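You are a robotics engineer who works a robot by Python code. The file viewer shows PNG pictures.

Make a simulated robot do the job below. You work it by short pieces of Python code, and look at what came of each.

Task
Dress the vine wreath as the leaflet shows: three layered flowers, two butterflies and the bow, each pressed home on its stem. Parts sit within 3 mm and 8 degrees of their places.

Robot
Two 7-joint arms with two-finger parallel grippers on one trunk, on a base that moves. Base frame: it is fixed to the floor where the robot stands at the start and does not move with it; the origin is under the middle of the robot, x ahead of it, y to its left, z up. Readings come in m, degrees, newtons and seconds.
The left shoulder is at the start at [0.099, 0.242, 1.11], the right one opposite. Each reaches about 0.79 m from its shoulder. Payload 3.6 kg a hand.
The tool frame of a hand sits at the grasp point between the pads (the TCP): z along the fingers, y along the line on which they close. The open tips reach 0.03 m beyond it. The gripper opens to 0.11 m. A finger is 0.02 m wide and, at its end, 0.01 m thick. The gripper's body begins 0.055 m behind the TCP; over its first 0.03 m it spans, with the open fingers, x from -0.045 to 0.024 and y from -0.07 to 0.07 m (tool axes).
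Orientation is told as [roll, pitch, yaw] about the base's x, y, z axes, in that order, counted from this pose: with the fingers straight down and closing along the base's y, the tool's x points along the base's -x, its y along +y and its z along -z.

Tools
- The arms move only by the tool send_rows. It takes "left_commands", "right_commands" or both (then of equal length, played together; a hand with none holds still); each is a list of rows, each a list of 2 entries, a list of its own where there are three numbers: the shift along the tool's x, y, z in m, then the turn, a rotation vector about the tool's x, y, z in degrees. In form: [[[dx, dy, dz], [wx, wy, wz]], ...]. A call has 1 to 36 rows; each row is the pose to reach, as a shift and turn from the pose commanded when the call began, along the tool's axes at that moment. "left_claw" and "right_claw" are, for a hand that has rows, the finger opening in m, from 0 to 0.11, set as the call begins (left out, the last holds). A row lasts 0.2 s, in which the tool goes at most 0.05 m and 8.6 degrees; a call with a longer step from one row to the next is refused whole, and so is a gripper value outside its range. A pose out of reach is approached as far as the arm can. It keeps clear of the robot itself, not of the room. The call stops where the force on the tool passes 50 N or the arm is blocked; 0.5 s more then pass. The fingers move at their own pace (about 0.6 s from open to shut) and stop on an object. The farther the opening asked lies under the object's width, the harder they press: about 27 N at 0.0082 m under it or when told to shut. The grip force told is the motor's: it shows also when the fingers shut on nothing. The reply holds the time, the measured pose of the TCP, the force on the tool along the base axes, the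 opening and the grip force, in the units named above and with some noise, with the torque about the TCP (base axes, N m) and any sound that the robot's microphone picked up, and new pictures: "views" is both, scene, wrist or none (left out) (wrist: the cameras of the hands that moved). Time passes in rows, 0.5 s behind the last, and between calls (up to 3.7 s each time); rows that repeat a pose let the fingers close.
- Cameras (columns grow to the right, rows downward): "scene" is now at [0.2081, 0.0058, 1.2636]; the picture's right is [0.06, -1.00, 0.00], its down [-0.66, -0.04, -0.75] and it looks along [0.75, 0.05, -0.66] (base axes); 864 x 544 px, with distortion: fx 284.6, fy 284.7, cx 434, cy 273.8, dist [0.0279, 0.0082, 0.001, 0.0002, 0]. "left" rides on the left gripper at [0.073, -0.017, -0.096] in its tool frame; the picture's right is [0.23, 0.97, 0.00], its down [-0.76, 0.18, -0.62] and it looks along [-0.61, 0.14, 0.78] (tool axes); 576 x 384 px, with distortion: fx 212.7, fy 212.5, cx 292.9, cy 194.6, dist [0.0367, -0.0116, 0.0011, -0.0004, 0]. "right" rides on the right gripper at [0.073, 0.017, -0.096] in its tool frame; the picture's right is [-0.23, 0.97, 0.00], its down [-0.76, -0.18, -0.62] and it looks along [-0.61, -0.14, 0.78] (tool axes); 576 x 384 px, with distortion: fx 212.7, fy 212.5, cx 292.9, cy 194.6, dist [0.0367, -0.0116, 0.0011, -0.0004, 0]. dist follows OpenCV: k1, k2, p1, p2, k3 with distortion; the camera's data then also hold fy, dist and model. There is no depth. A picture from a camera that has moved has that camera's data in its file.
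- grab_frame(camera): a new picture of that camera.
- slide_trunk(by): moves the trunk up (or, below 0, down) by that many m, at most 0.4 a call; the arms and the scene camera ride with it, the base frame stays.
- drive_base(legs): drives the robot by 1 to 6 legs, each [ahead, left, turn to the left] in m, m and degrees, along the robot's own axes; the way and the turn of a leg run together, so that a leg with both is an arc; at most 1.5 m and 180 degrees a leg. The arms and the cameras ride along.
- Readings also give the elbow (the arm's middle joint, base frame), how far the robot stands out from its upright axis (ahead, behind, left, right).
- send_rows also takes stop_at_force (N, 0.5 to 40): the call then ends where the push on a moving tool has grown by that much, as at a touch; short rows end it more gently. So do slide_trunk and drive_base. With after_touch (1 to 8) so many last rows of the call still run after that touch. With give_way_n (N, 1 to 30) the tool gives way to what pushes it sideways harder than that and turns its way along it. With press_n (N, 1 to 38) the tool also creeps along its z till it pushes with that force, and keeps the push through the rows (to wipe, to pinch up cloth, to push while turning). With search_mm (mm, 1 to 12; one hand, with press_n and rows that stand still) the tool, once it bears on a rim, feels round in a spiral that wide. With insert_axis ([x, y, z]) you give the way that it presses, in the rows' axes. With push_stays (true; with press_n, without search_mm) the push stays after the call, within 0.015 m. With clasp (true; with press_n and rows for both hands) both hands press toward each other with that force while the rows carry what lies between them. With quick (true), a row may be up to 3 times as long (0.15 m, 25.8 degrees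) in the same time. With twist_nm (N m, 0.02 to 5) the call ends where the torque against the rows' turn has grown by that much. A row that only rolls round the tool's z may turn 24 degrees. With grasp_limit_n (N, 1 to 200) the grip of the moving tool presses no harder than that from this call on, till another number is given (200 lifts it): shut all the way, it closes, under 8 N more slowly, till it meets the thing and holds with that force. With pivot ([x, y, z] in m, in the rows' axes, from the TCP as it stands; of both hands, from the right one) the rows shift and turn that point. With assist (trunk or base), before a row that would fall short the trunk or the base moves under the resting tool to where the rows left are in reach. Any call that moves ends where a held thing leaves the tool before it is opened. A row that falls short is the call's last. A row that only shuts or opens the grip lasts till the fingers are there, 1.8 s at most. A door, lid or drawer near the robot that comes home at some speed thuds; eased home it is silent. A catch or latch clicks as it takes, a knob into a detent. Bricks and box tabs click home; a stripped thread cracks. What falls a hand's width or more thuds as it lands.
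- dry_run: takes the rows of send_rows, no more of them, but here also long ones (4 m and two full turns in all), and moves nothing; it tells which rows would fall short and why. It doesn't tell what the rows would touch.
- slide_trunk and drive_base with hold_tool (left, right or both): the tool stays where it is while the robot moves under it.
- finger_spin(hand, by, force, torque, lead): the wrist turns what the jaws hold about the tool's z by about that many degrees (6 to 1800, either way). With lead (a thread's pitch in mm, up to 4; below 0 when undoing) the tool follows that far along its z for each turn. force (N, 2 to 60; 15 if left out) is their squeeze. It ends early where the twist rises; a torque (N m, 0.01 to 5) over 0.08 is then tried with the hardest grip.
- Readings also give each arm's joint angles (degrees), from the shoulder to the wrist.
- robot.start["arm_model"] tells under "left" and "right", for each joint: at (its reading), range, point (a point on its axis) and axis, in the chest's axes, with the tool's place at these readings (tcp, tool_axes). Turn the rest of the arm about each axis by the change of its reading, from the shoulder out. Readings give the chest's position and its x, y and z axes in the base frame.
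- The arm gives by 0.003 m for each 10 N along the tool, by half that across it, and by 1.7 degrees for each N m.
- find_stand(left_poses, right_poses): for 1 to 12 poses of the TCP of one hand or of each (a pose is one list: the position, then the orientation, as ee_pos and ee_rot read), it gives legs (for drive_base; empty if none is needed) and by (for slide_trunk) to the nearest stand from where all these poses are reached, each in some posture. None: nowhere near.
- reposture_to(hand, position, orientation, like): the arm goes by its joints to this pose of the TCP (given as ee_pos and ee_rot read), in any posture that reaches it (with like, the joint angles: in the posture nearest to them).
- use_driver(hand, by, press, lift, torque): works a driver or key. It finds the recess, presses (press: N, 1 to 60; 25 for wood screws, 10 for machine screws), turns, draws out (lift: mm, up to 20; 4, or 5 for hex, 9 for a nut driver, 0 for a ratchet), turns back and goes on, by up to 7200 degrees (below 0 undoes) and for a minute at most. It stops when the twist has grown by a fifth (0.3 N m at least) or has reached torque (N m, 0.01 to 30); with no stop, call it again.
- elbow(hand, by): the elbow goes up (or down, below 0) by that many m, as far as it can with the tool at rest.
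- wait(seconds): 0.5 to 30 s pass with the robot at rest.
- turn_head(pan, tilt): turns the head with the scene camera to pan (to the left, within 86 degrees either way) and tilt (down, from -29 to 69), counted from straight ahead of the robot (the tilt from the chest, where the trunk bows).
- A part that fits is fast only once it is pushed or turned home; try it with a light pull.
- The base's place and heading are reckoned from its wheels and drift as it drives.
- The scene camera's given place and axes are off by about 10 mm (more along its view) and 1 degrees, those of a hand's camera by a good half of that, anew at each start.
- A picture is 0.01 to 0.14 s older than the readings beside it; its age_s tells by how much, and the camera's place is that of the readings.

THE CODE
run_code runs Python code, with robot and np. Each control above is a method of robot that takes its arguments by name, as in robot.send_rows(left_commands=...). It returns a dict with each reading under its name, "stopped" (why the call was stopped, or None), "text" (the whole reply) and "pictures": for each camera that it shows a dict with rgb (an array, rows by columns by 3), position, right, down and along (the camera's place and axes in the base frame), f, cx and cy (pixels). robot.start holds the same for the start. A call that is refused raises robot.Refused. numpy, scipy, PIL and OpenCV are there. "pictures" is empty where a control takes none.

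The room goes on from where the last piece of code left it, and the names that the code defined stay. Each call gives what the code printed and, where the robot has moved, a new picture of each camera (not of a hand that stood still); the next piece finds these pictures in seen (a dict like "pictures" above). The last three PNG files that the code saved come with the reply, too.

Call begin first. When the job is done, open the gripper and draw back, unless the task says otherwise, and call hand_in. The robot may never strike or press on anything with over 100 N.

Request:
begin()

```text
The code runs in /workdir/runs/start0.
clock: 0.0
left_ee_pos: [0.4463, 0.1826, 1.1191]
left_ee_rot: [0.0, -0.1, 0.1]
left_contact_force: [0.1, -0.8, 0.5]
left_moment: [0.01, 0.01, -0.01]
left_grip_width: 0.1101
left_finger_force: 0.0
left_joint angles: [139.2, 41.9, -98.3, 106.7, 162.1, -121.1, 106.6]
left_elbow: [0.303, 0.4255, 1.255]
right_ee_pos: [0.3723, -0.1722, 1.0825]
right_ee_rot: [0.0, 0.0, 0.0]
right_contact_force: [-0.3, 0.2, 0.1]
right_moment: [-0.01, -0.02, -0.03]
right_grip_width: 0.11
right_finger_force: 0.1
right_joint angles: [125.3, 46.5, -80.8, 125.8, -106.4, 125.9, -141.2]
right_elbow: [0.3138, -0.4439, 1.2038]
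trunk travel left (down, up): [-0.227, 0.536]
robot x, y, heading: [0.0019, 0.0032, -0.1]
stands out: [0.502, 0.27, 0.495, 0.514]
chest position: [0.0802, -0.0009, 1.1133]
chest axes: [[0.9753, 0.0, -0.2209], [0.0, 1.0, 0.0], [0.2209, 0.0, 0.9753]]
head pan, tilt: [3.5, 41.3]
at 0 s; pictures: scene, right, left
```

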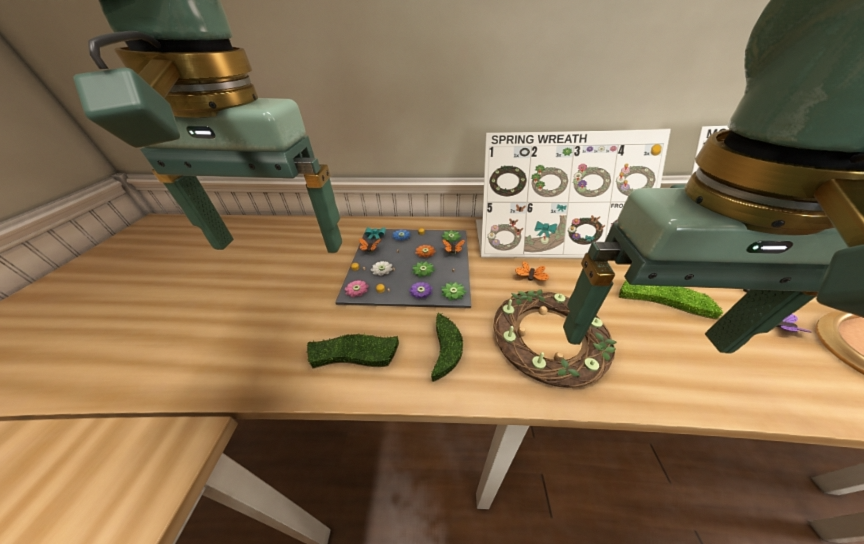

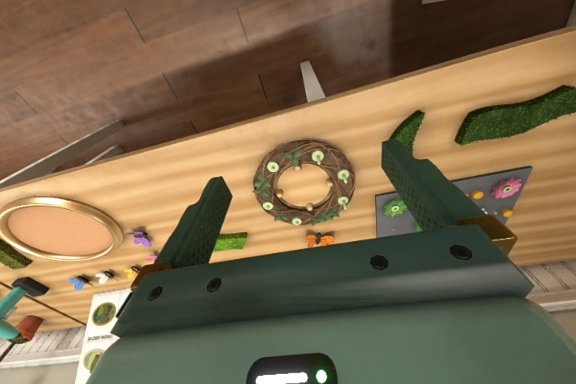

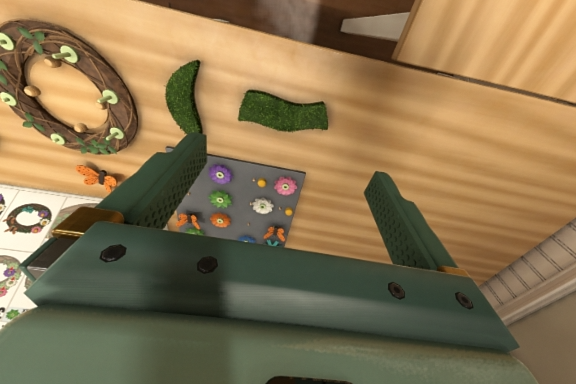

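```python
import cv2, time
from PIL import Image
print(robot.start.keys())
for k,v in robot.start['pictures'].items():
    print(k, {a:(b if a!='rgb' else b.shape) for a,b in v.items()})
print(robot.start['arm_model'])
def crop(img, x0,y0,x1,y1, s, name):
    im=Image.fromarray(img[y0:y1,x0:x1]).resize((int((x1-x0)*s),int((y1-y0)*s)),Image.BICUBIC); im.save(name)
sc=robot.start['pictures']['scene']['rgb']
crop(sc,470,120,690,270,5,'a.png')
crop(sc,320,210,640,400,4,'b.png')
```

```text
dict_keys(['stopped', 'text', 'clock', 'left_ee_pos', 'left_ee_rot', 'left_contact_force', 'left_moment', 'left_grip_width', 'left_finger_force', 'left_joint angles', 'left_elbow', 'right_ee_pos', 'right_ee_rot', 'right_contact_force', 'right_moment', 'right_grip_width', 'right_finger_force', 'right_joint angles', 'right_elbow', 'trunk travel left (down, up)', 'robot x, y, heading', 'stands out', 'chest position', 'chest axes', 'head pan, tilt', 'pictures', 'arm_model'])
scene {'position': array([0.2081, 0.0058, 1.2636]), 'right': array([ 0.0616, -0.9981,  0.    ]), 'down': array([-0.6593, -0.0406, -0.7508]), 'along': array([ 0.7493,  0.0462, -0.6606]), 'f': 284.6, 'cx': 434.0, 'cy': 273.8, 'fy': 284.7, 'dist': array([0.0279, 0.0082, 0.001 , 0.0002, 0.    ]), 'model': 'radial', 'age_s': 0.023, 'rgb': (544, 864, 3)}
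right {'position': array([ 0.3008, -0.157 ,  1.1773]), 'right': array([0.2257, 0.9741, 0.0012]), 'down': array([ 0.7619, -0.1773,  0.623 ]), 'along': array([ 0.6072, -0.1396, -0.7822]), 'f': 212.7, 'cx': 292.9, 'cy': 194.6, 'fy': 212.5, 'dist': array([ 0.0367, -0.0116,  0.0011, -0.0004,  0.    ]), 'model': 'radial', 'age_s': 0.046, 'rgb': (384, 576, 3)}
left {'position': array([0.3753, 0.1645, 1.2161]), 'right': array([-0.2285,  0.9735,  0.    ]), 'down': array([0.7613, 0.1787, 0.6233]), 'along': array([ 0.6068,  0.1425, -0.782 ]), 'f': 212.7, 'cx': 292.9, 'cy': 194.6, 'fy': 212.5, 'dist': array([ 0.0367, -0.0116,  0.0011, -0.0004,  0.    ]), 'model': 'radial', 'age_s': 0.038, 'rgb': (384, 576, 3)}
{'left': {'at': [139.22, 41.92, -98.33, 106.74, 162.09, -121.13, 106.57], 'range': [[-66.0, 170.0], [-23.0, 147.0], [-147.0, 147.0], [2.0, 144.0], [-164.0, 164.0], [-164.0, 164.0], [-172.0, 172.0]], 'point': [[0.0193, 0.1737, 0.0002], [0.0193, 0.2417, 0.0002], [0.0648, 0.3042, 0.0529], [0.1866, 0.4287, 0.1879], [0.2396, 0.3585, 0.2279], [0.3138, 0.1827, 0.2723], [0.3259, 0.1827, 0.2187]], 'axis': [[0.0, -1.0, 0.0], [-0.7576, 0.0, 0.6528], [-0.4857, -0.6681, -0.5637], [0.6863, 0.1078, -0.7192], [-0.3785, 0.8974, -0.2267], [-0.9202, 0.2461, 0.3044], [-0.2209, 0.0, 0.9753]], 'slides': [False, False, False, False, False, False, False], 'tcp': [0.3557, 0.1827, 0.087], 'tool_axes': [[-0.9753, -0.001, -0.2209], [-0.001, 1.0, -0.0002], [0.2209, 0.0, -0.9753]]}, 'right': {'at': [125.29, 46.55, -80.76, 125.76, -106.36, 125.87, -141.17], 'range': [[-66.0, 170.0], [-23.0, 147.0], [-147.0, 147.0], [2.0, 144.0], [-164.0, 164.0], [-164.0, 164.0], [-172.0, 172.0]], 'point': [[0.0193, -0.1737, 0.0002], [0.0193, -0.2417, 0.0002], [0.0718, -0.3097, 0.0374], [0.2087, -0.4484, 0.1401], [0.2369, -0.3642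, 0.1782], [0.2509, -0.1732, 0.2194], [0.263, -0.1732, 0.1657]], 'axis': [[0.0, -1.0, 0.0], [0.5782, 0.0, -0.8159], [0.5611, -0.726, 0.3977], [-0.6658, -0.1104, 0.7379], [0.0712, 0.9751, 0.2102], [-0.4191, 0.6745, -0.6077], [0.2209, 0.0001, -0.9753]], 'slides': [False, False, False, False, False, False, False], 'tcp': [0.2928, -0.1732, 0.0341], 'tool_axes': [[-0.9753, 0.0, -0.2209], [0.0, 1.0, 0.0001], [0.2209, 0.0001, -0.9753]]}}
at 0 s; pictures: a.png, b.png
```

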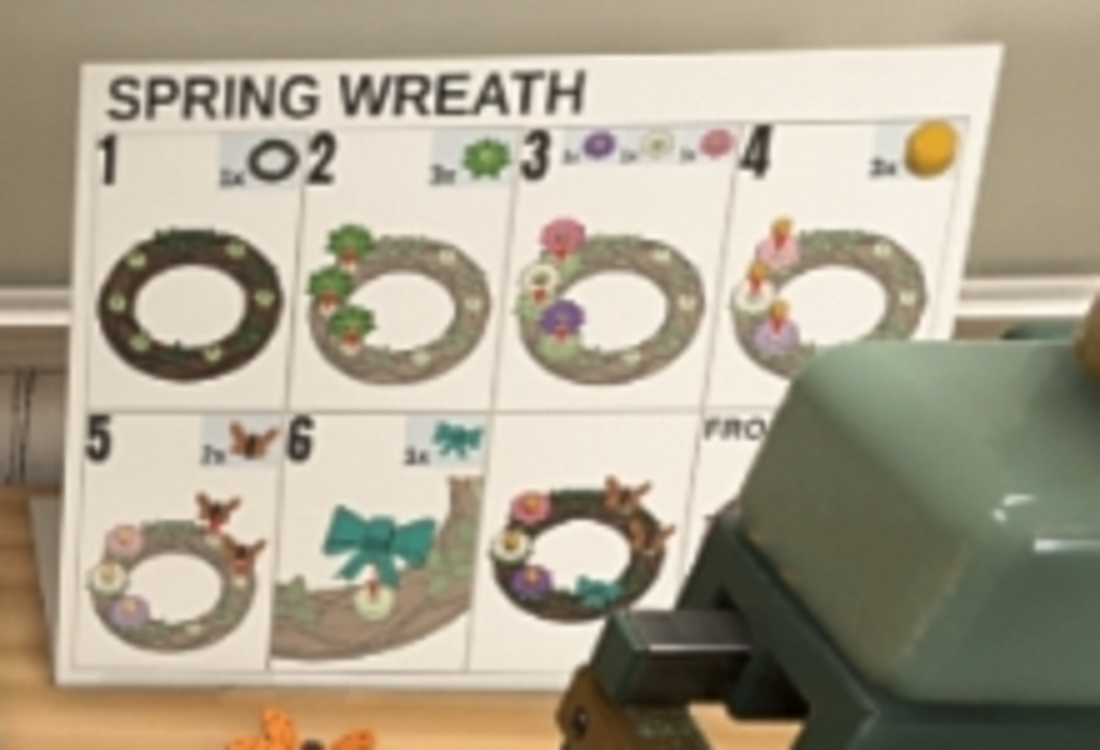

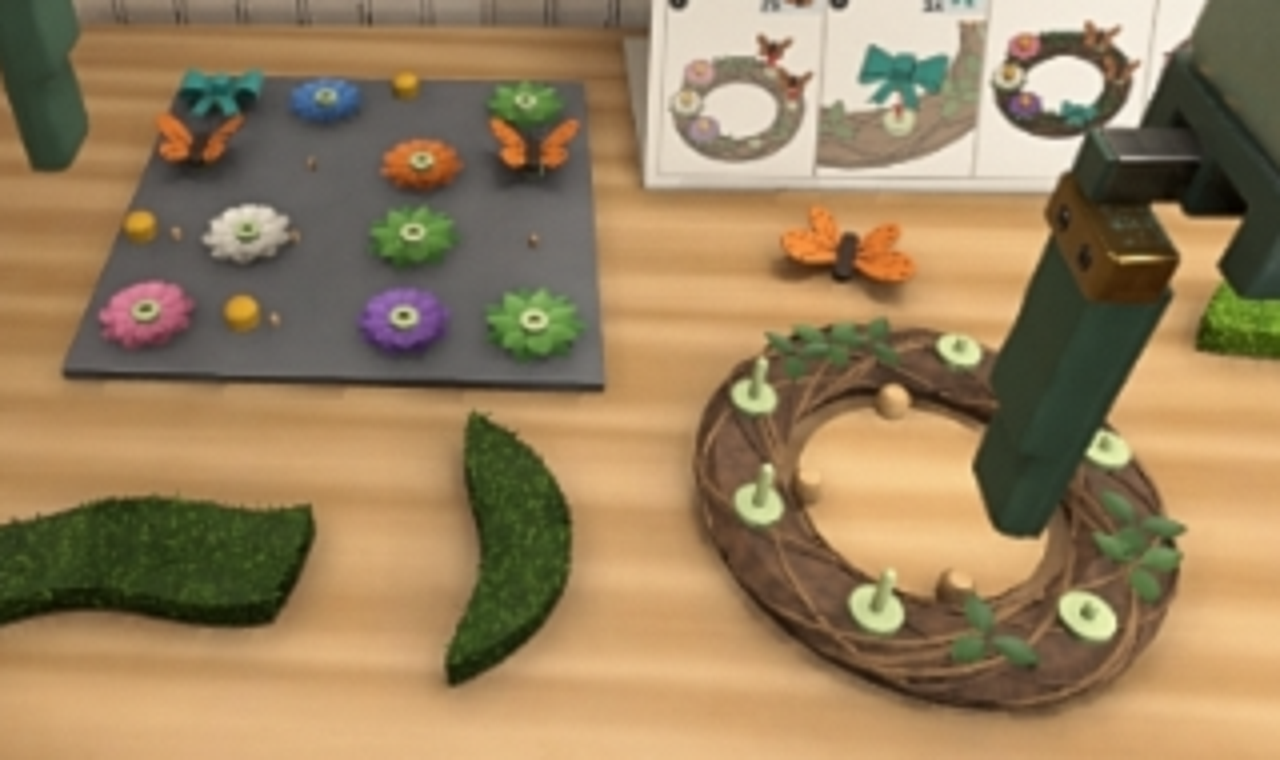

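```python
from scipy.spatial.transform import Rotation as Rot
from scipy.optimize import least_squares
np.set_printoptions(precision=4, suppress=True, linewidth=160)
R0=np.diag([-1.,1,-1])
def rpy2R(rpy): return Rot.from_euler('xyz',rpy,degrees=True).as_matrix()@R0
def R2rpy(R): return Rot.from_matrix(R@R0).as_euler('xyz',degrees=True)
def camK(c): return np.array([[c['f'],0,c['cx']],[0,c.get('fy',c['f']),c['cy']],[0,0,1.]])
def camR(c):
    M=np.array([c['right'],c['down'],c['along']],float).T
    u,s,vt=np.linalg.svd(M); return u@vt
def ray(c,uv):
    p=cv2.undistortPoints(np.array(uv,float).reshape(-1,1,2),camK(c),np.array(c['dist'])).reshape(-1,2)
    d=np.c_[p,np.ones(len(p))]@camR(c).T
    d/=np.linalg.norm(d,axis=1)[:,None]
    return d[0] if np.ndim(uv)==1 else d
def proj(c,P):
    P=np.array(P,float); Q=(P.reshape(-1,3)-c['position'])@camR(c)
    uv,_=cv2.projectPoints(Q,np.zeros(3),np.zeros(3),camK(c),np.array(c['dist']))
    uv=uv.reshape(-1,2)
    return uv[0] if P.ndim==1 else uv
def onz(c,uv,z):
    d=ray(c,uv); o=np.array(c['position'])
    if d.ndim==1: return o+d*(z-o[2])/d[2]
    return o+d*((z-o[2])/d[:,2])[:,None]
def tri(obs):
    A=np.zeros((3,3));b=np.zeros(3)
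    for c,uv in obs:
        d=ray(c,uv);M=np.eye(3)-np.outer(d,d);A+=M;b+=M@c['position']
    P=np.linalg.solve(A,b)
    return P,[np.round(proj(c,P)-uv,1) for c,uv in obs]
S=robot.start['pictures']
print(tri([(S['scene'],(531,274)),(S['right'],(320,239)),(S['left'],(101,178))]))
print('pink',tri([(S['scene'],(356.5,288)),(S['right'],(508,188)),(S['left'],(286,186))]))
print('purple',tri([(S['scene'],(421,289)),(S['left'],(220,174))]))
print('stem',tri([(S['scene'],(539,362)),(S['right'],(318,157)),(S['left'],(69,55))]))
print('plate corner',tri([(S['scene'],(336.5,303)),(S['right'],(532,167)),(S['left'],(305,172))]))
for uv in [(481,256),(486,133),(670,129),(430,420),(800,440),(430,217)]:
    print(uv,onz(S['scene'],uv,0.85))
print(robot.start['text'])
```

```text
(array([ 0.7347, -0.1887,  0.8168]), [array([-2. , -1.8]), array([-1.3, -1.2]), array([-1.1, -0.6])])
pink (array([0.663 , 0.2138, 0.8151]), [array([-1.7, -1.7]), array([-1.7, -0.6]), array([-0.7, -0.9])])
purple (array([0.6719, 0.0641, 0.807 ]), [array([ 0.1, -0.1]), array([ 0.1, -0.1])])
stem (array([ 0.492 , -0.1557,  0.8265]), [array([-1.3, -2.5]), array([-1.1, -2.2]), array([-0.6,  0.1])])
plate corner (array([0.623 , 0.2485, 0.8061]), [array([-1.7, -1.7]), array([-1.6, -1.4]), array([-1. , -0.3])])
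(481, 256) [ 0.7478 -0.0723  0.85  ]
(486, 133) [ 1.7451 -0.1569  0.85  ]
(670, 129) [ 1.8151 -1.0465  0.85  ]
(430, 420) [0.372  0.0215 0.85  ]
(800, 440) [ 0.3886 -0.4477  0.85  ]
(430, 217) [0.9205 0.0611 0.85  ]
clock: 0.0
left_ee_pos: [0.4463, 0.1826, 1.1191]
left_ee_rot: [0.0, -0.1, 0.1]
left_contact_force: [0.1, -0.8, 0.5]
left_moment: [0.01, 0.01, -0.01]
left_grip_width: 0.1101
left_finger_force: 0.0
left_joint angles: [139.2, 41.9, -98.3, 106.7, 162.1, -121.1, 106.6]
left_elbow: [0.303, 0.4255, 1.255]
right_ee_pos: [0.3723, -0.1722, 1.0825]
right_ee_rot: [0.0, 0.0, 0.0]
right_contact_force: [-0.3, 0.2, 0.1]
right_moment: [-0.01, -0.02, -0.03]
right_grip_width: 0.11
right_finger_force: 0.1
right_joint angles: [125.3, 46.5, -80.8, 125.8, -106.4, 125.9, -141.2]
right_elbow: [0.3138, -0.4439, 1.2038]
trunk travel left (down, up): [-0.227, 0.536]
robot x, y, heading: [0.0019, 0.0032, -0.1]
stands out: [0.502, 0.27, 0.495, 0.514]
chest position: [0.0802, -0.0009, 1.1133]
chest axes: [[0.9753, 0.0, -0.2209], [0.0, 1.0, 0.0], [0.2209, 0.0, 0.9753]]
head pan, tilt: [3.5, 41.3]
at 0 s; pictures: none, as the robot has not moved
```

```python
ST=dict(robot.start)
def upd(r):
    global ST
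    for k,v in r.items():
        if k not in('pictures',): ST[k]=v
    return r
def pose(h): return np.array(ST[h+'_ee_pos'],float), rpy2R(ST[h+'_ee_rot'])
def brief(h):
    print(h,'p',np.array(ST[h+'_ee_pos']),'r',ST[h+'_ee_rot'],'F',ST[h+'_contact_force'],'M',ST[h+'_moment'],'w',ST[h+'_grip_width'],'g',ST[h+'_finger_force'],'stop',ST.get('stopped'))
def mkrows(h,wps,step=0.035,astep=7.0,hold=0):
    p0,Rr0=pose(h); rows=[]; pa,Ra=p0,Rr0
    for (pb,Rb) in wps:
        pb=np.array(pb,float)
        rv=Rot.from_matrix(Ra.T@Rb).as_rotvec()
        n=max(1,int(np.ceil(max(np.linalg.norm(pb-pa)/step,np.degrees(np.linalg.norm(rv))/astep))))
        for i in range(1,n+1):
            t=i/n; p=pa+(pb-pa)*t; R=Ra@Rot.from_rotvec(rv*t).as_matrix()
            rows.append([list(map(float,Rr0.T@(p-p0))),list(map(float,Rot.from_matrix(Rr0.T@R).as_rotvec(degrees=True)))])
        pa,Ra=pb,Rb
    rows+= [rows[-1]]*hold
    return rows
def asR(r): 
    r=np.array(r,float); return r if r.shape==(3,3) else rpy2R(r)
def go(h,p,r=None,claw=None,step=0.035,astep=7.0,hold=0,via=(),quiet=False,**kw):
    R=pose(h)[1] if r is None else asR(r)
    wps=[(a,asR(b)) for a,b in via]+[(p,R)]
    rows=mkrows(h,wps,step,astep,hold)
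    assert len(rows)<=36,len(rows)
    a={h+'_commands':rows}
    if claw is not None:a[h+'_claw']=claw
    res=upd(robot.send_rows(**a,**kw))
    if not quiet or res['stopped']: brief(h)
    return res
def dry(h,p,r,via=()):
    wps=[(a,asR(b)) for a,b in via]+[(p,asR(r))]
    rows=mkrows(h,wps,0.05,8.5)
    if len(rows)>36: rows=mkrows(h,wps,0.15,25)
    return robot.dry_run(**{h+'_commands':rows})['text']
def grab(c):
    r=robot.grab_frame(camera=c); upd(r); return r['pictures'][c]
for i in range(4):
    upd(robot.wait(seconds=0.5)); brief('left'); brief('right')
print(dry('right',[0.40,-0.45,1.08],[0,0,0]))
print(dry('right',[0.68,-0.27,1.05],[0,-60,0]))
print(robot.find_stand(left_poses=[[0.86,0.2,0.82,0,0,0],[0.86,0.0,0.82,0,0,0],[0.48,-0.28,0.84,0,0,0],[0.62,-0.28,0.84,0,0,0]])['text'])
```

```text
left p [0.446  0.1827 1.1196] r [0.0, 0.0, 0.1] F [0.5, 0.6, 0.0] M [0.01, 0.0, 0.0] w 0.1101 g 0.1 stop None
right p [ 0.372  -0.1723  1.083 ] r [0.0, 0.1, 0.0] F [0.7, -0.2, 0.3] M [0.0, -0.01, 0.03] w 0.11 g 0.0 stop None
left p [0.446  0.1826 1.1196] r [0.0, 0.0, 0.1] F [0.1, -0.2, 0.1] M [-0.01, -0.02, 0.0] w 0.1101 g 0.1 stop None
right p [ 0.3727 -0.1723  1.0824] r [0.0, 0.1, 0.0] F [-0.4, -0.4, 0.0] M [0.0, 0.01, 0.03] w 0.11 g 0.0 stop None
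left p [0.446  0.1826 1.1196] r [0.0, 0.0, 0.1] F [0.3, 0.8, -1.3] M [0.0, -0.01, 0.03] w 0.1101 g 0.0 stop None
right p [ 0.3727 -0.1723  1.0824] r [0.0, 0.1, 0.0] F [0.8, 1.2, -0.1] M [-0.01, 0.02, -0.01] w 0.11 g 0.2 stop None
left p [0.446  0.1826 1.1196] r [0.0, 0.0, 0.1] F [0.0, 0.4, -0.8] M [-0.02, 0.0, 0.01] w 0.1101 g 0.1 stop None
right p [ 0.3727 -0.1723  1.0824] r [0.0, 0.1, 0.0] F [0.3, -0.1, 0.4] M [-0.02, -0.01, -0.01] w 0.11 g 0.1 stop None
right hand would fall short: row 4, 5, 6 (row 4: joint 1, 7 at its end (1 is at the shoulder); short by 0.026 m and 0.0 degrees; another posture of the arm reaches the last pose; with assist the robot looks for a place from which the rows are in reach)
every row is in reach
legs: [[0.15, -0.075, 0.0], [0.0, 0.0, -30.0]]
by: -0.1
at 2 s; pictures: scene
```

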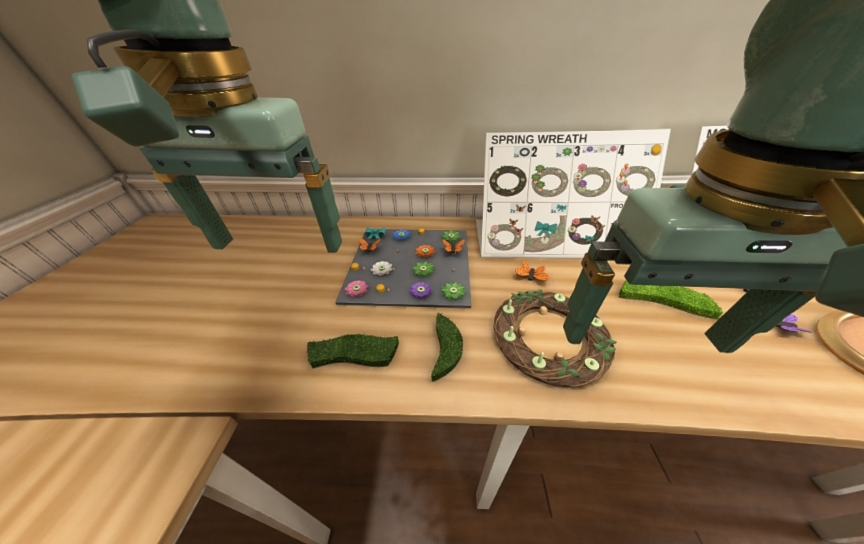

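```python
print(dry('right',[0.63,-0.28,1.04],[0,-58,0]))
go('right',[0.63,-0.28,1.04],[0,-58,0],hold=2)
c=grab('right')
def show(c,name,s=2,box=None,rot=True):
    img=c['rgb'] if isinstance(c,dict) else c
    if box is not None: img=img[box[1]:box[3],box[0]:box[2]]
    im=Image.fromarray(img).resize((int(img.shape[1]*s),int(img.shape[0]*s)),Image.BICUBIC)
    if rot: im=im.rotate(180)
    im.save(name)
show(c,'a.png',2.5)
```

```text
every row is in reach
right p [ 0.6314 -0.2815  1.0411] r [-0.1, -58.0, 0.3] F [-0.5, 1.4, 0.6] M [-0.01, -0.02, -0.02] w 0.11 g 0.0 stop None
at 4 s; pictures: scene, right, a.png
```

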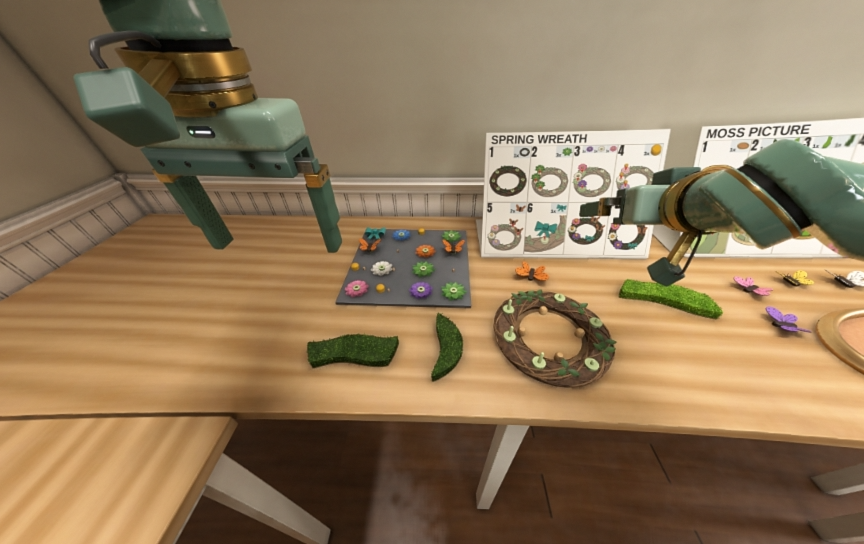

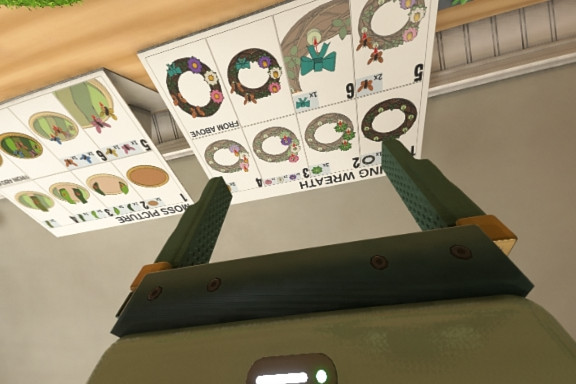

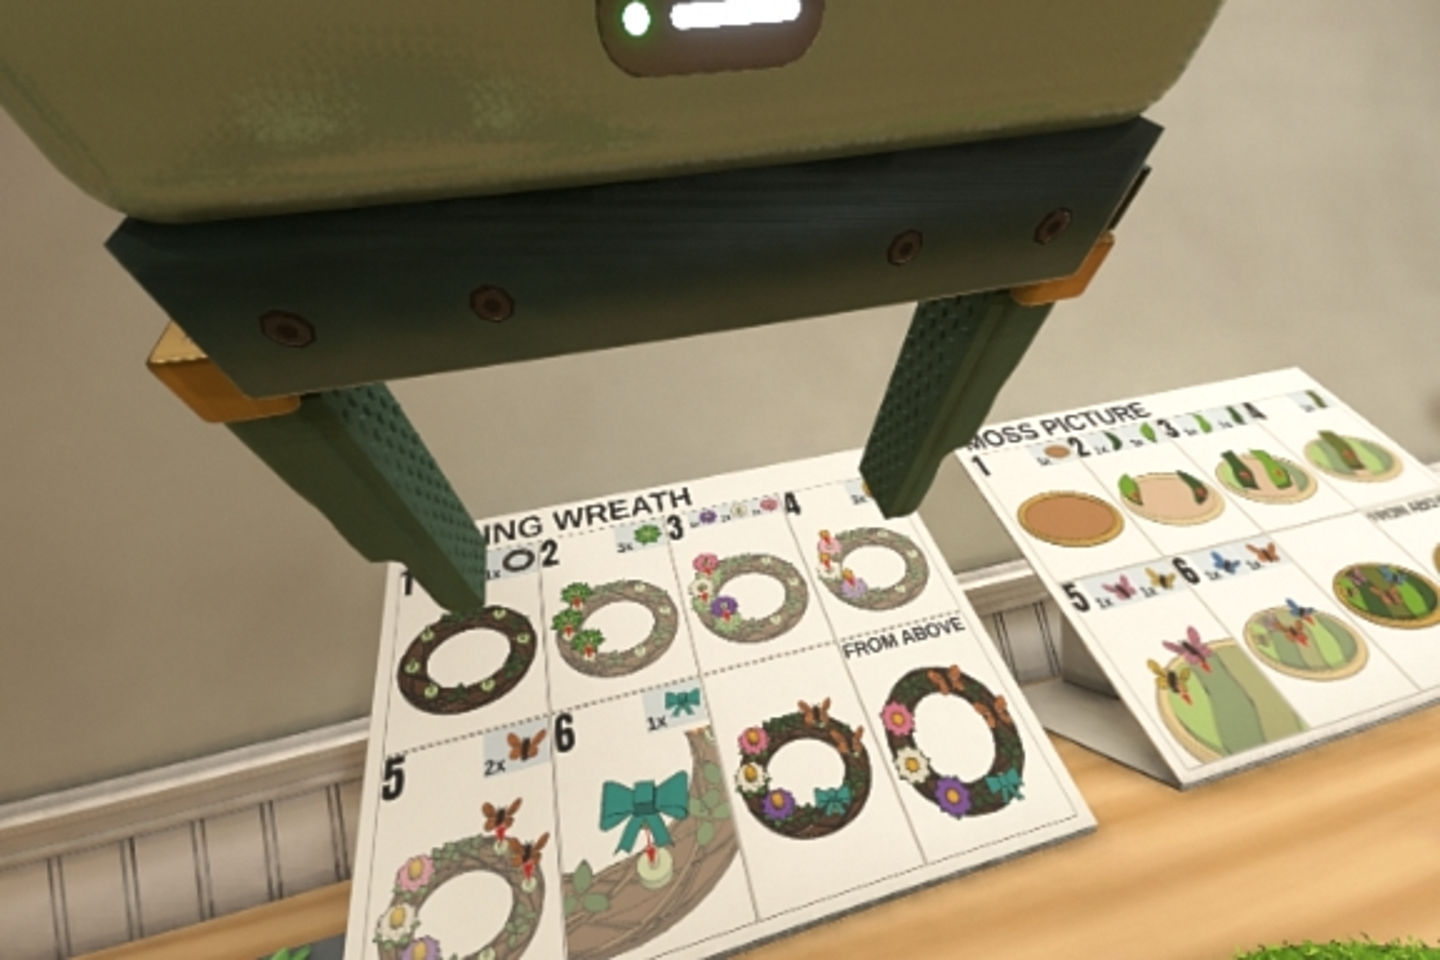

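```python
sc=seen['scene']
print('BR',tri([(sc,(650.5,259)),(c,(136.7,52.5))]))
print('ring1',tri([(sc,(508.5,181)),(c,(388,119.5))]))
print('ring2',tri([(sc,(551,181.5)),(c,(329,132))]))
print('ring3',tri([(sc,(593.5,181.5)),(c,(276,144))]))
print('bow',tri([(sc,(546,228)),(c,(316.5,62))]))
print('mossTL',tri([(sc,(701.5,126.5)),(c,(195,204))]))
print('ring5',tri([(sc,(505.5,238)),(c,(389,17))]))
crop(sc['rgb'],480,270,640,400,7,'a.png')
```

```text
BR (array([ 0.6526, -0.3681,  0.9312]), [array([ 0.3, -0.3]), array([ 0. , -1.3])])
ring1 (array([ 0.8975, -0.1361,  0.9722]), [array([ 0.4, -0.7]), array([ 0.5, -1.1])])
ring2 (array([ 0.8925, -0.2354,  0.9734]), [array([ 0., -0.]), array([ 0. , -0.1])])
ring3 (array([ 0.888 , -0.3303,  0.9758]), [array([-0.6,  0.4]), array([-0.4,  0.7])])
bow (array([ 0.8431, -0.2389,  0.8774]), [array([ 0.6, -1.3]), array([ 0.4, -2.9])])
mossTL (array([ 1.0145, -0.5876,  1.0605]), [array([-0.7,  0.1]), array([-0.4,  0.2])])
ring5 (array([ 0.8293, -0.1401,  0.8534]), [array([ 0.4, -1.6]), array([ 0.7, -4.1])])
at 4 s; pictures: a.png
```

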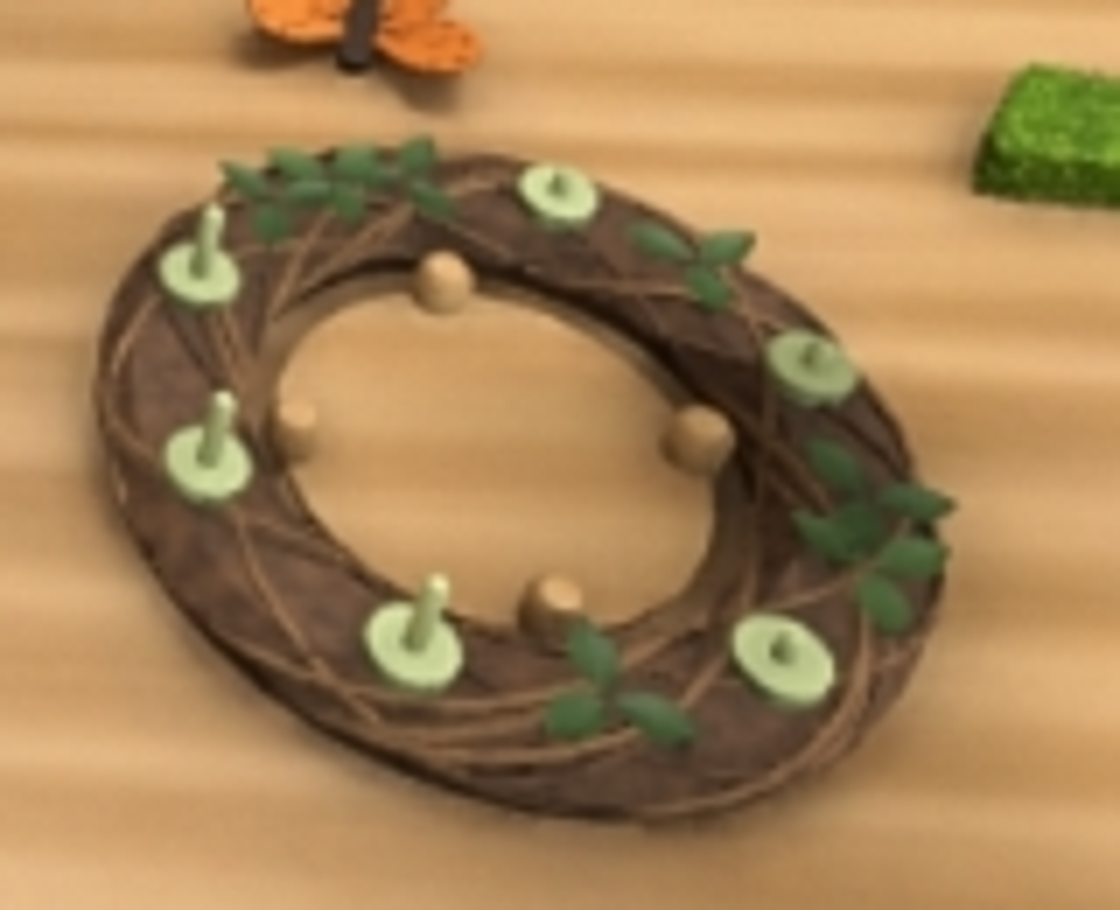

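```python
LN=np.array([-0.88,-0.04,0.47]);LN/=np.linalg.norm(LN)
LU=np.array([0.47,0.02,0.88]);LU-=LN*(LU@LN);LU/=np.linalg.norm(LU);LRt=np.cross(LU,LN)
L0=np.array([0.8925,-0.2354,0.9734])
print(LRt)
def rect(c,O,ex,ey,w,h,res):
    # picture of the plane O+ex*u+ey*v (ey is down)
    u,v=np.meshgrid(np.arange(-w/2,w/2,res),np.arange(-h/2,h/2,res))
    P=O+u[...,None]*ex+v[...,None]*ey
    uv=proj(c,P.reshape(-1,3)).reshape(u.shape+(2,)).astype(np.float32)
    return cv2.remap(c['rgb'],uv[...,0],uv[...,1],cv2.INTER_CUBIC)
leaf={}
def leafview(name,a,b,d=0.18):
    Q=L0+LRt*a+LU*b
    R=rpy2R([0,-45,0]); p=Q+LN*d-R@np.array([0.073,0.017,-0.096])
    t=dry('right',p,R); print(p,t)
    if 'every row' not in t: return
    go('right',p,R,hold=2)
    c=grab('right'); leaf[name]=c
    Image.fromarray(rect(c,Q,LRt,-LU,0.26,0.18,0.0002)).save(name+'.png')
leafview('l78',0.15,-0.115)
leafview('l56',-0.04,-0.115)
```

```text
[ 0.0448 -0.999  -0.0012]
[ 0.806  -0.4118  0.9402] right hand would fall short: row 5 (row 5: joint 7 at its end (1 is at the shoulder); short by 0.032 m and 2.0 degrees; another posture of the arm reaches the last pose; with assist the robot looks for a place from which the rows are in reach)
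[ 0.7975 -0.222   0.9405] every row is in reach
right p [ 0.7966 -0.2219  0.9411] r [-0.1, -45.1, 0.1] F [-0.7, -0.4, 0.9] M [0.02, -0.03, 0.0] w 0.11 g 0.1 stop None
at 7 s; pictures: scene, right, l56.png
```

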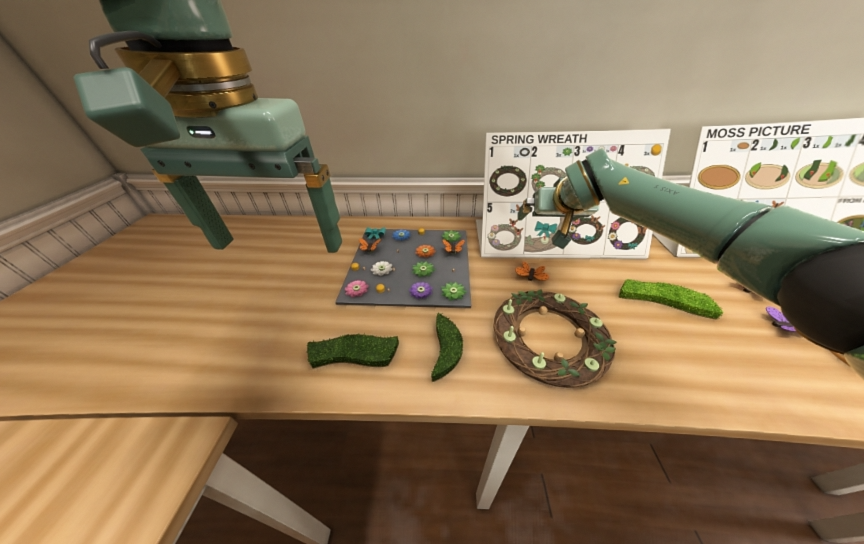

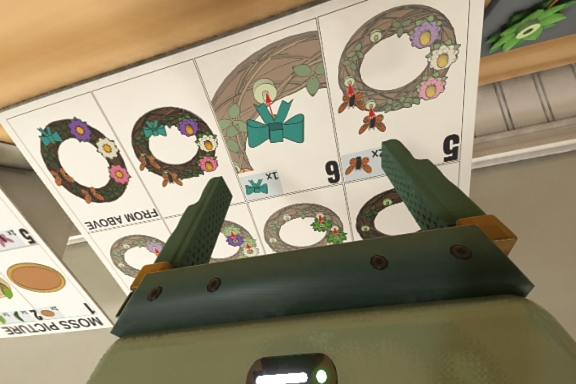

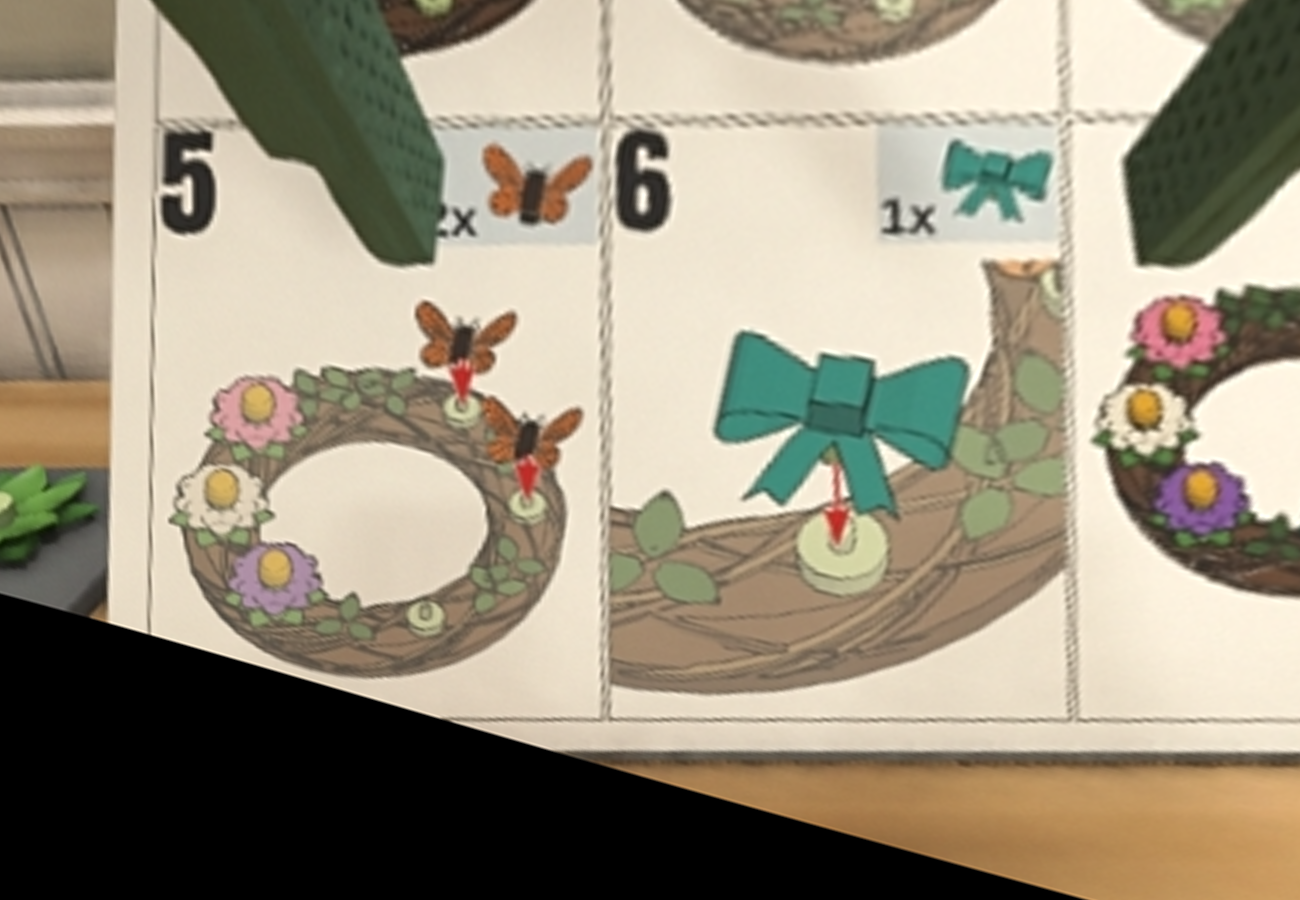

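```python
print(ST['right_joint angles'])
leafview('l78',0.15,-0.115,0.175)
if 'l78' not in leaf: leafview('l78',0.11,-0.115,0.175)
print(ST['right_joint angles'])
```

```text
[98.4, 23.0, -88.1, 52.4, -135.9, 58.3, -155.8]
[ 0.8104 -0.4116  0.9379] right hand would fall short: row 3, 4 (row 3: joint 7 at its end (1 is at the shoulder); short by 0.018 m and 0.0 degrees; another posture of the arm reaches the last pose; with assist the robot looks for a place from which the rows are in reach)
[ 0.8086 -0.3716  0.9379] right hand would fall short: row 4 (row 4: joint 7 at its end (1 is at the shoulder); short by 0.025 m and 0.0 degrees; another posture of the arm reaches the last pose; with assist the robot looks for a place from which the rows are in reach)
[98.4, 23.0, -88.1, 52.4, -135.9, 58.3, -155.8]
at 7 s; pictures: scene
```

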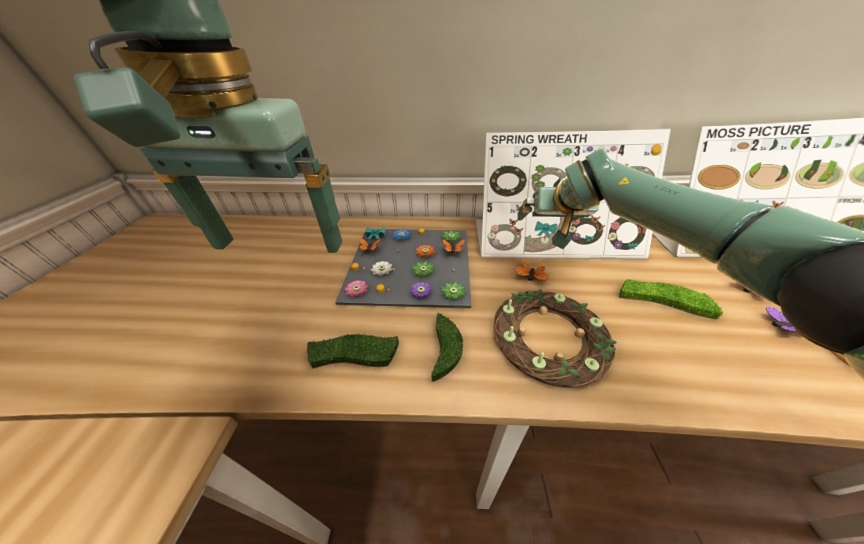

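```python
def leafview(name,a,b,d=0.18,spins=(0,15,-15,25,-25)):
    Q=L0+LRt*a+LU*b
    for sp in spins:
        R=Rot.from_rotvec(LN*np.radians(sp)).as_matrix()@rpy2R([0,-45,0]); p=Q+LN*d-R@np.array([0.073,0.017,-0.096])
        t=dry('right',p,R); print(sp,p,t[:90])
        if 'every row' in t: break
    else: return
    go('right',p,R,hold=2)
    c=grab('right'); leaf[name]=c
    Image.fromarray(rect(c,Q,LRt,-LU,0.26,0.18,0.0002)).save(name+'.png')
leafview('l78',0.16,-0.115,0.175)
leafview('l34',0.12,0.01,0.18)
leafview('l12',-0.02,0.01,0.18)
```

```text
0 [ 0.8108 -0.4216  0.9379] right hand would fall short: row 4, 5 (row 4: joint 7 at its end (1 is at the shoulder); s
15 [ 0.8124 -0.41    0.9417] right hand would fall short: row 3, 4 (row 3: joint 7 at its end (1 is at the shoulder); s
-15 [ 0.8079 -0.4317  0.9315] right hand would fall short: row 4, 5 (row 4: joint 7 at its end (1 is at the shoulder); s
25 [ 0.8126 -0.4018  0.9428] right hand would fall short: row 3, 4 (row 3: joint 7 at its end (1 is at the shoulder); s
-25 [ 0.8053 -0.4373  0.9261] right hand would fall short: row 4, 5 (row 4: joint 7 at its end (1 is at the shoulder); s
0 [ 0.8634 -0.3793  1.0505] right hand would fall short: row 3, 4, 5 (row 3: joint 7 at its end (1 is at the shoulder)
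15 [ 0.865  -0.3677  1.0544] right hand would fall short: row 2, 3, 4 (row 2: joint 7 at its end (1 is at the shoulder)
-15 [ 0.8605 -0.3894  1.0442] right hand would fall short: row 3, 4, 5 (row 3: joint 7 at its end (1 is at the shoulder)
25 [ 0.8652 -0.3596  1.0555] right hand would fall short: row 2, 3, 4 (row 2: joint 7 at its end (1 is at the shoulder)
-25 [ 0.8578 -0.395   1.0388] right hand would fall short: row 3, 4, 5 (row 3: joint 7 at its end (1 is at the shoulder)
0 [ 0.8572 -0.2394  1.0507] right hand would fall short: row 2, 3 (row 2: joint 7 at its end (1 is at the shoulder); s
15 [ 0.8587 -0.2278  1.0546] right hand would fall short: row 2, 3 (row 2: joint 7 at its end (1 is at the shoulder); s
-15 [ 0.8542 -0.2495  1.0444] right hand would fall short: row 3 (row 3: joint 7 at its end (1 is at the shoulder); shor
25 [ 0.8589 -0.2197  1.0556] right hand would fall short: row 2, 3 (row 2: joint 7 at its end (1 is at the shoulder); s
-25 [ 0.8516 -0.2551  1.0389] right hand would fall short: row 3 (row 3: joint 7 at its end (1 is at the shoulder); shor
at 7 s; pictures: scene
```

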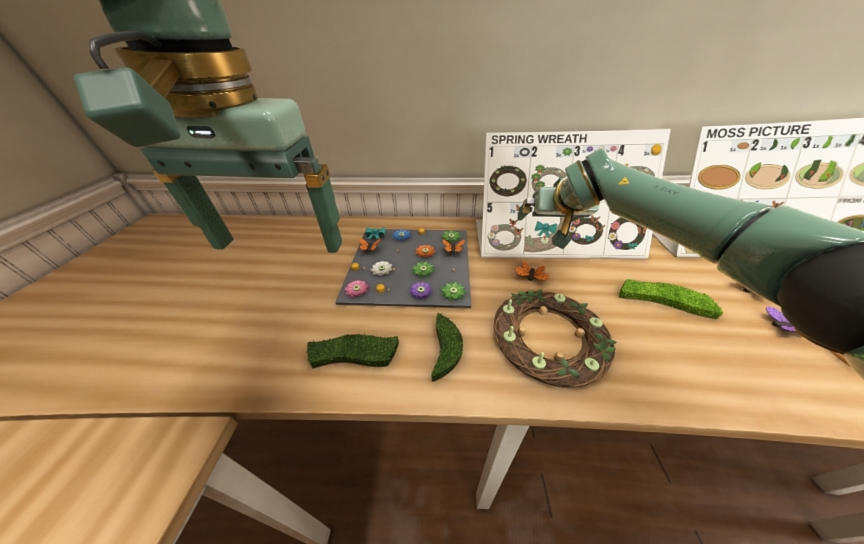

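```python
AM=robot.start['arm_model']
def chest():
    return np.array(ST['chest position'],float), np.array(ST['chest axes'],float).T
def fk_c(h,q,pts=False):
    m=AM[h]; R=np.eye(3); t=np.zeros(3); P=[]
    for i in range(7):
        a=np.array(m['axis'][i],float); a/=np.linalg.norm(a); p=np.array(m['point'][i])
        P.append(R@p+t)
        Ri=Rot.from_rotvec(a*np.radians(q[i]-m['at'][i])).as_matrix()
        t=t+R@(p-Ri@p); R=R@Ri
    T=np.array(m['tool_axes'],float).T
    if pts: return R@np.array(m['tcp'])+t, R@T, np.array(P)
    return R@np.array(m['tcp'])+t, R@T
def fk(h,q,ch=None):
    c,C=chest() if ch is None else ch
    p,R,P=fk_c(h,q,True); return c+C@p, C@R, P@C.T+c
for h in('left','right'):
    p,R,P=fk(h,ST[h+'_joint angles']); print(p,R2rpy(R),ST[h+'_ee_pos'],ST[h+'_ee_rot'],ST[h+'_elbow']);print(P)
print(chest())
rng=np.random.default_rng(0)
def ik(h,p,R,q0,ch=None,w=1e-4):
    lo,hi=np.array(AM[h]['range']).T
    def f(q):
        pp,RR,_=fk(h,q,ch)
        return np.r_[pp-p,0.2*Rot.from_matrix(RR@R.T).as_rotvec(),w*np.radians(q-q0)]
    s=least_squares(f,np.clip(q0,lo+2.1,hi-2.1),bounds=(lo+2,hi-2),max_nfev=60)
    return s.x,np.linalg.norm(s.fun[:6])
def ikall(h,p,R,n=25,ch=None):
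    lo,hi=np.array(AM[h]['range']).T; out=[]
    for i in range(n):
        q,e=ik(h,np.array(p),asR(R),rng.uniform(lo,hi),ch)
        if e<1e-3: out.append(q)
    return out
for q in sorted(ikall('right',[0.81,-0.42,0.938],[0,-45,0]),key=lambda q:q[4]): print(np.round(q), fk('right',q)[2][3])
```

```text
[0.447  0.1822 1.1194] [0.0371 0.049  0.0858] [0.4467, 0.1828, 1.1191] [0.0, 0.0, 0.1] [0.3012, 0.4284, 1.2569]
[[0.0992 0.1728 1.1092]
 [0.0992 0.2408 1.1092]
 [0.1552 0.3033 1.1506]
 [0.3039 0.4277 1.2553]
 [0.3647 0.3577 1.2825]
 [0.4473 0.1821 1.3094]
 [0.4472 0.1821 1.2545]]
[ 0.7964 -0.2219  0.9403] [ -0.1013 -45.0642   0.1381] [0.7966, -0.2219, 0.9411] [-0.1, -45.1, 0.1] [0.3987, -0.3357, 1.0866]
[[ 0.0992 -0.1746  1.1092]
 [ 0.0992 -0.2426  1.1092]
 [ 0.1851 -0.2792  1.1027]
 [ 0.3969 -0.3377  1.0876]
 [ 0.4914 -0.3179  1.0823]
 [ 0.6619 -0.2219  1.0746]
 [ 0.7009 -0.2219  1.0356]]
(array([ 0.0803, -0.0009,  1.1133]), array([[ 0.9753,  0.    ,  0.221 ],
       [ 0.    ,  1.    ,  0.    ],
       [-0.221 ,  0.    ,  0.9753]]))
at 7 s; pictures: none, as the robot has not moved
```

```python
def rod(a,t):
    K=np.array([[0,-a[2],a[1]],[a[2],0,-a[0]],[-a[1],a[0],0]]); return np.eye(3)+np.sin(t)*K+(1-np.cos(t))*K@K
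MA={h:dict(ax=[np.array(a)/np.linalg.norm(a) for a in AM[h]['axis']],pt=np.array(AM[h]['point']),at=np.array(AM[h]['at']),tcp=np.array(AM[h]['tcp']),T=np.array(AM[h]['tool_axes'],float).T,rng=np.array(AM[h]['range'])) for h in AM}
def fkJ(h,q,ch=None):
    c,C=chest() if ch is None else ch
    m=MA[h]; R=C.copy(); t=c.copy(); P=[];A=[]
    for i in range(7):
        p=m['pt'][i]; P.append(R@p+t); A.append(R@m['ax'][i])
        Ri=rod(m['ax'][i],np.radians(q[i]-m['at'][i])); t=t+R@(p-Ri@p); R=R@Ri
    p=R@m['tcp']+t; P=np.array(P);A=np.array(A)
    return p,R@m['T'],np.vstack([np.cross(A,p-P).T,A.T]),P
def ik(h,p,R,q0,ch=None,it=80,mg=2):
    lo,hi=MA[h]['rng'].T; q=np.array(q0,float); W=np.array([1,1,1,.2,.2,.2])
    for i in range(it):
        pp,RR,J,_=fkJ(h,q,ch)
        e=np.r_[p-pp,Rot.from_matrix(R@RR.T).as_rotvec()]*W
        if np.linalg.norm(e)<1e-4: break
        J=J*W[:,None]; free=np.ones(7,bool)
        for k in range(2):
            Jf=J*free; dq=np.degrees(Jf.T@np.linalg.solve(Jf@Jf.T+2e-4*np.eye(6),e))
            bad=((q<=lo+mg+1e-6)&(dq<0))|((q>=hi-mg-1e-6)&(dq>0))
            if not bad.any(): break
            free&=~bad
        dq*=min(1,20/max(abs(dq).max(),1e-9)); q=np.clip(q+dq,lo+mg,hi-mg)
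    return q,np.linalg.norm(e)
def ikall(h,p,R,n=40,ch=None):
    lo,hi=MA[h]['rng'].T; out=[]
    for i in range(n):
        q,e=ik(h,np.array(p,float),asR(R),rng.uniform(lo,hi),ch)
        if e<5e-4: out.append(q)
    return out
t=time.time()
for q in sorted(ikall('right',[0.81,-0.42,0.938],[0,-45,0]),key=lambda q:q[4]): print(np.round(q), fk('right',q)[2][3])
print(time.time()-t)
```

```text
3.1465489864349365
at 7 s; pictures: none, as the robot has not moved
```

```python
print(dry('right',[0.45,-0.33,1.08],[0,0,0],via=[([0.68,-0.25,1.0],[0,-45,0])]))
go('right',[0.45,-0.33,1.08],[0,0,0],via=[([0.68,-0.25,1.0],[0,-45,0])])
r=upd(robot.turn_head(pan=0,tilt=69)); print(r['text']); cdown=r['pictures']['scene']
show(cdown,'a.png',1.6,rot=False)
print('leg foot',onz(S['scene'],(483,508),0),'leg top',onz(S['scene'],(512,427),0.7),'edge',onz(S['scene'],(430,420),0.8),onz(S['scene'],(800,440),0.8), 'side table corner',onz(S['scene'],(236,418),0.8),onz(S['scene'],(160,540),0.8))
```

```text
right hand would fall short: row 9 (row 9: joint 7 at its end (1 is at the shoulder); short by 0.011 m and 2.0 degrees; another posture of the arm reaches the last pose; with assist the robot looks for a place from which the rows are in reach)
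right p [ 0.4607 -0.3271  1.0767] r [0.1, -2.4, -0.5] F [-0.4, -0.1, -0.6] M [-0.03, -0.02, 0.03] w 0.11 g 0.1 stop None
clock: 11.4
left_ee_pos: [0.4474, 0.1824, 1.1198]
left_ee_rot: [0.0, 0.0, 0.1]
left_contact_force: [-0.5, -0.5, 0.8]
left_moment: [-0.01, 0.01, 0.01]
left_grip_width: 0.1101
left_finger_force: 0.1
left_joint angles: [139.2, 41.9, -98.3, 106.6, 162.1, -121.2, 106.5]
left_elbow: [0.3012, 0.4284, 1.2569]
right_ee_pos: [0.4606, -0.3268, 1.0768]
right_ee_rot: [0.0, -2.4, -0.4]
right_contact_force: [0.3, -0.9, -0.4]
right_moment: [-0.02, 0.0, 0.01]
right_grip_width: 0.11
right_finger_force: 0.0
right_joint angles: [164.3, 55.0, -139.4, 109.3, -92.2, 101.6, -172.3]
right_elbow: [0.2109, -0.4874, 1.2688]
trunk travel left (down, up): [-0.227, 0.536]
robot x, y, heading: [0.0019, 0.0032, -0.1]
stands out: [0.503, 0.27, 0.495, 0.565]
chest position: [0.0801, -0.001, 1.1134]
chest axes: [[0.9753, 0.0, -0.2208], [0.0, 1.0, 0.0001], [0.2208, -0.0001, 0.9753]]
head pan, tilt: [0.1, 68.8]
leg foot [ 0.4387 -0.1483  0.    ] leg top [ 0.4292 -0.1248  0.7   ] edge [0.3918 0.0234 0.8   ] [ 0.4104 -0.5025  0.8   ] side table corner [0.3798 0.3223 0.8   ] [0.2491 0.3267 0.8   ]
at 11 s; pictures: scene, right, a.png
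```

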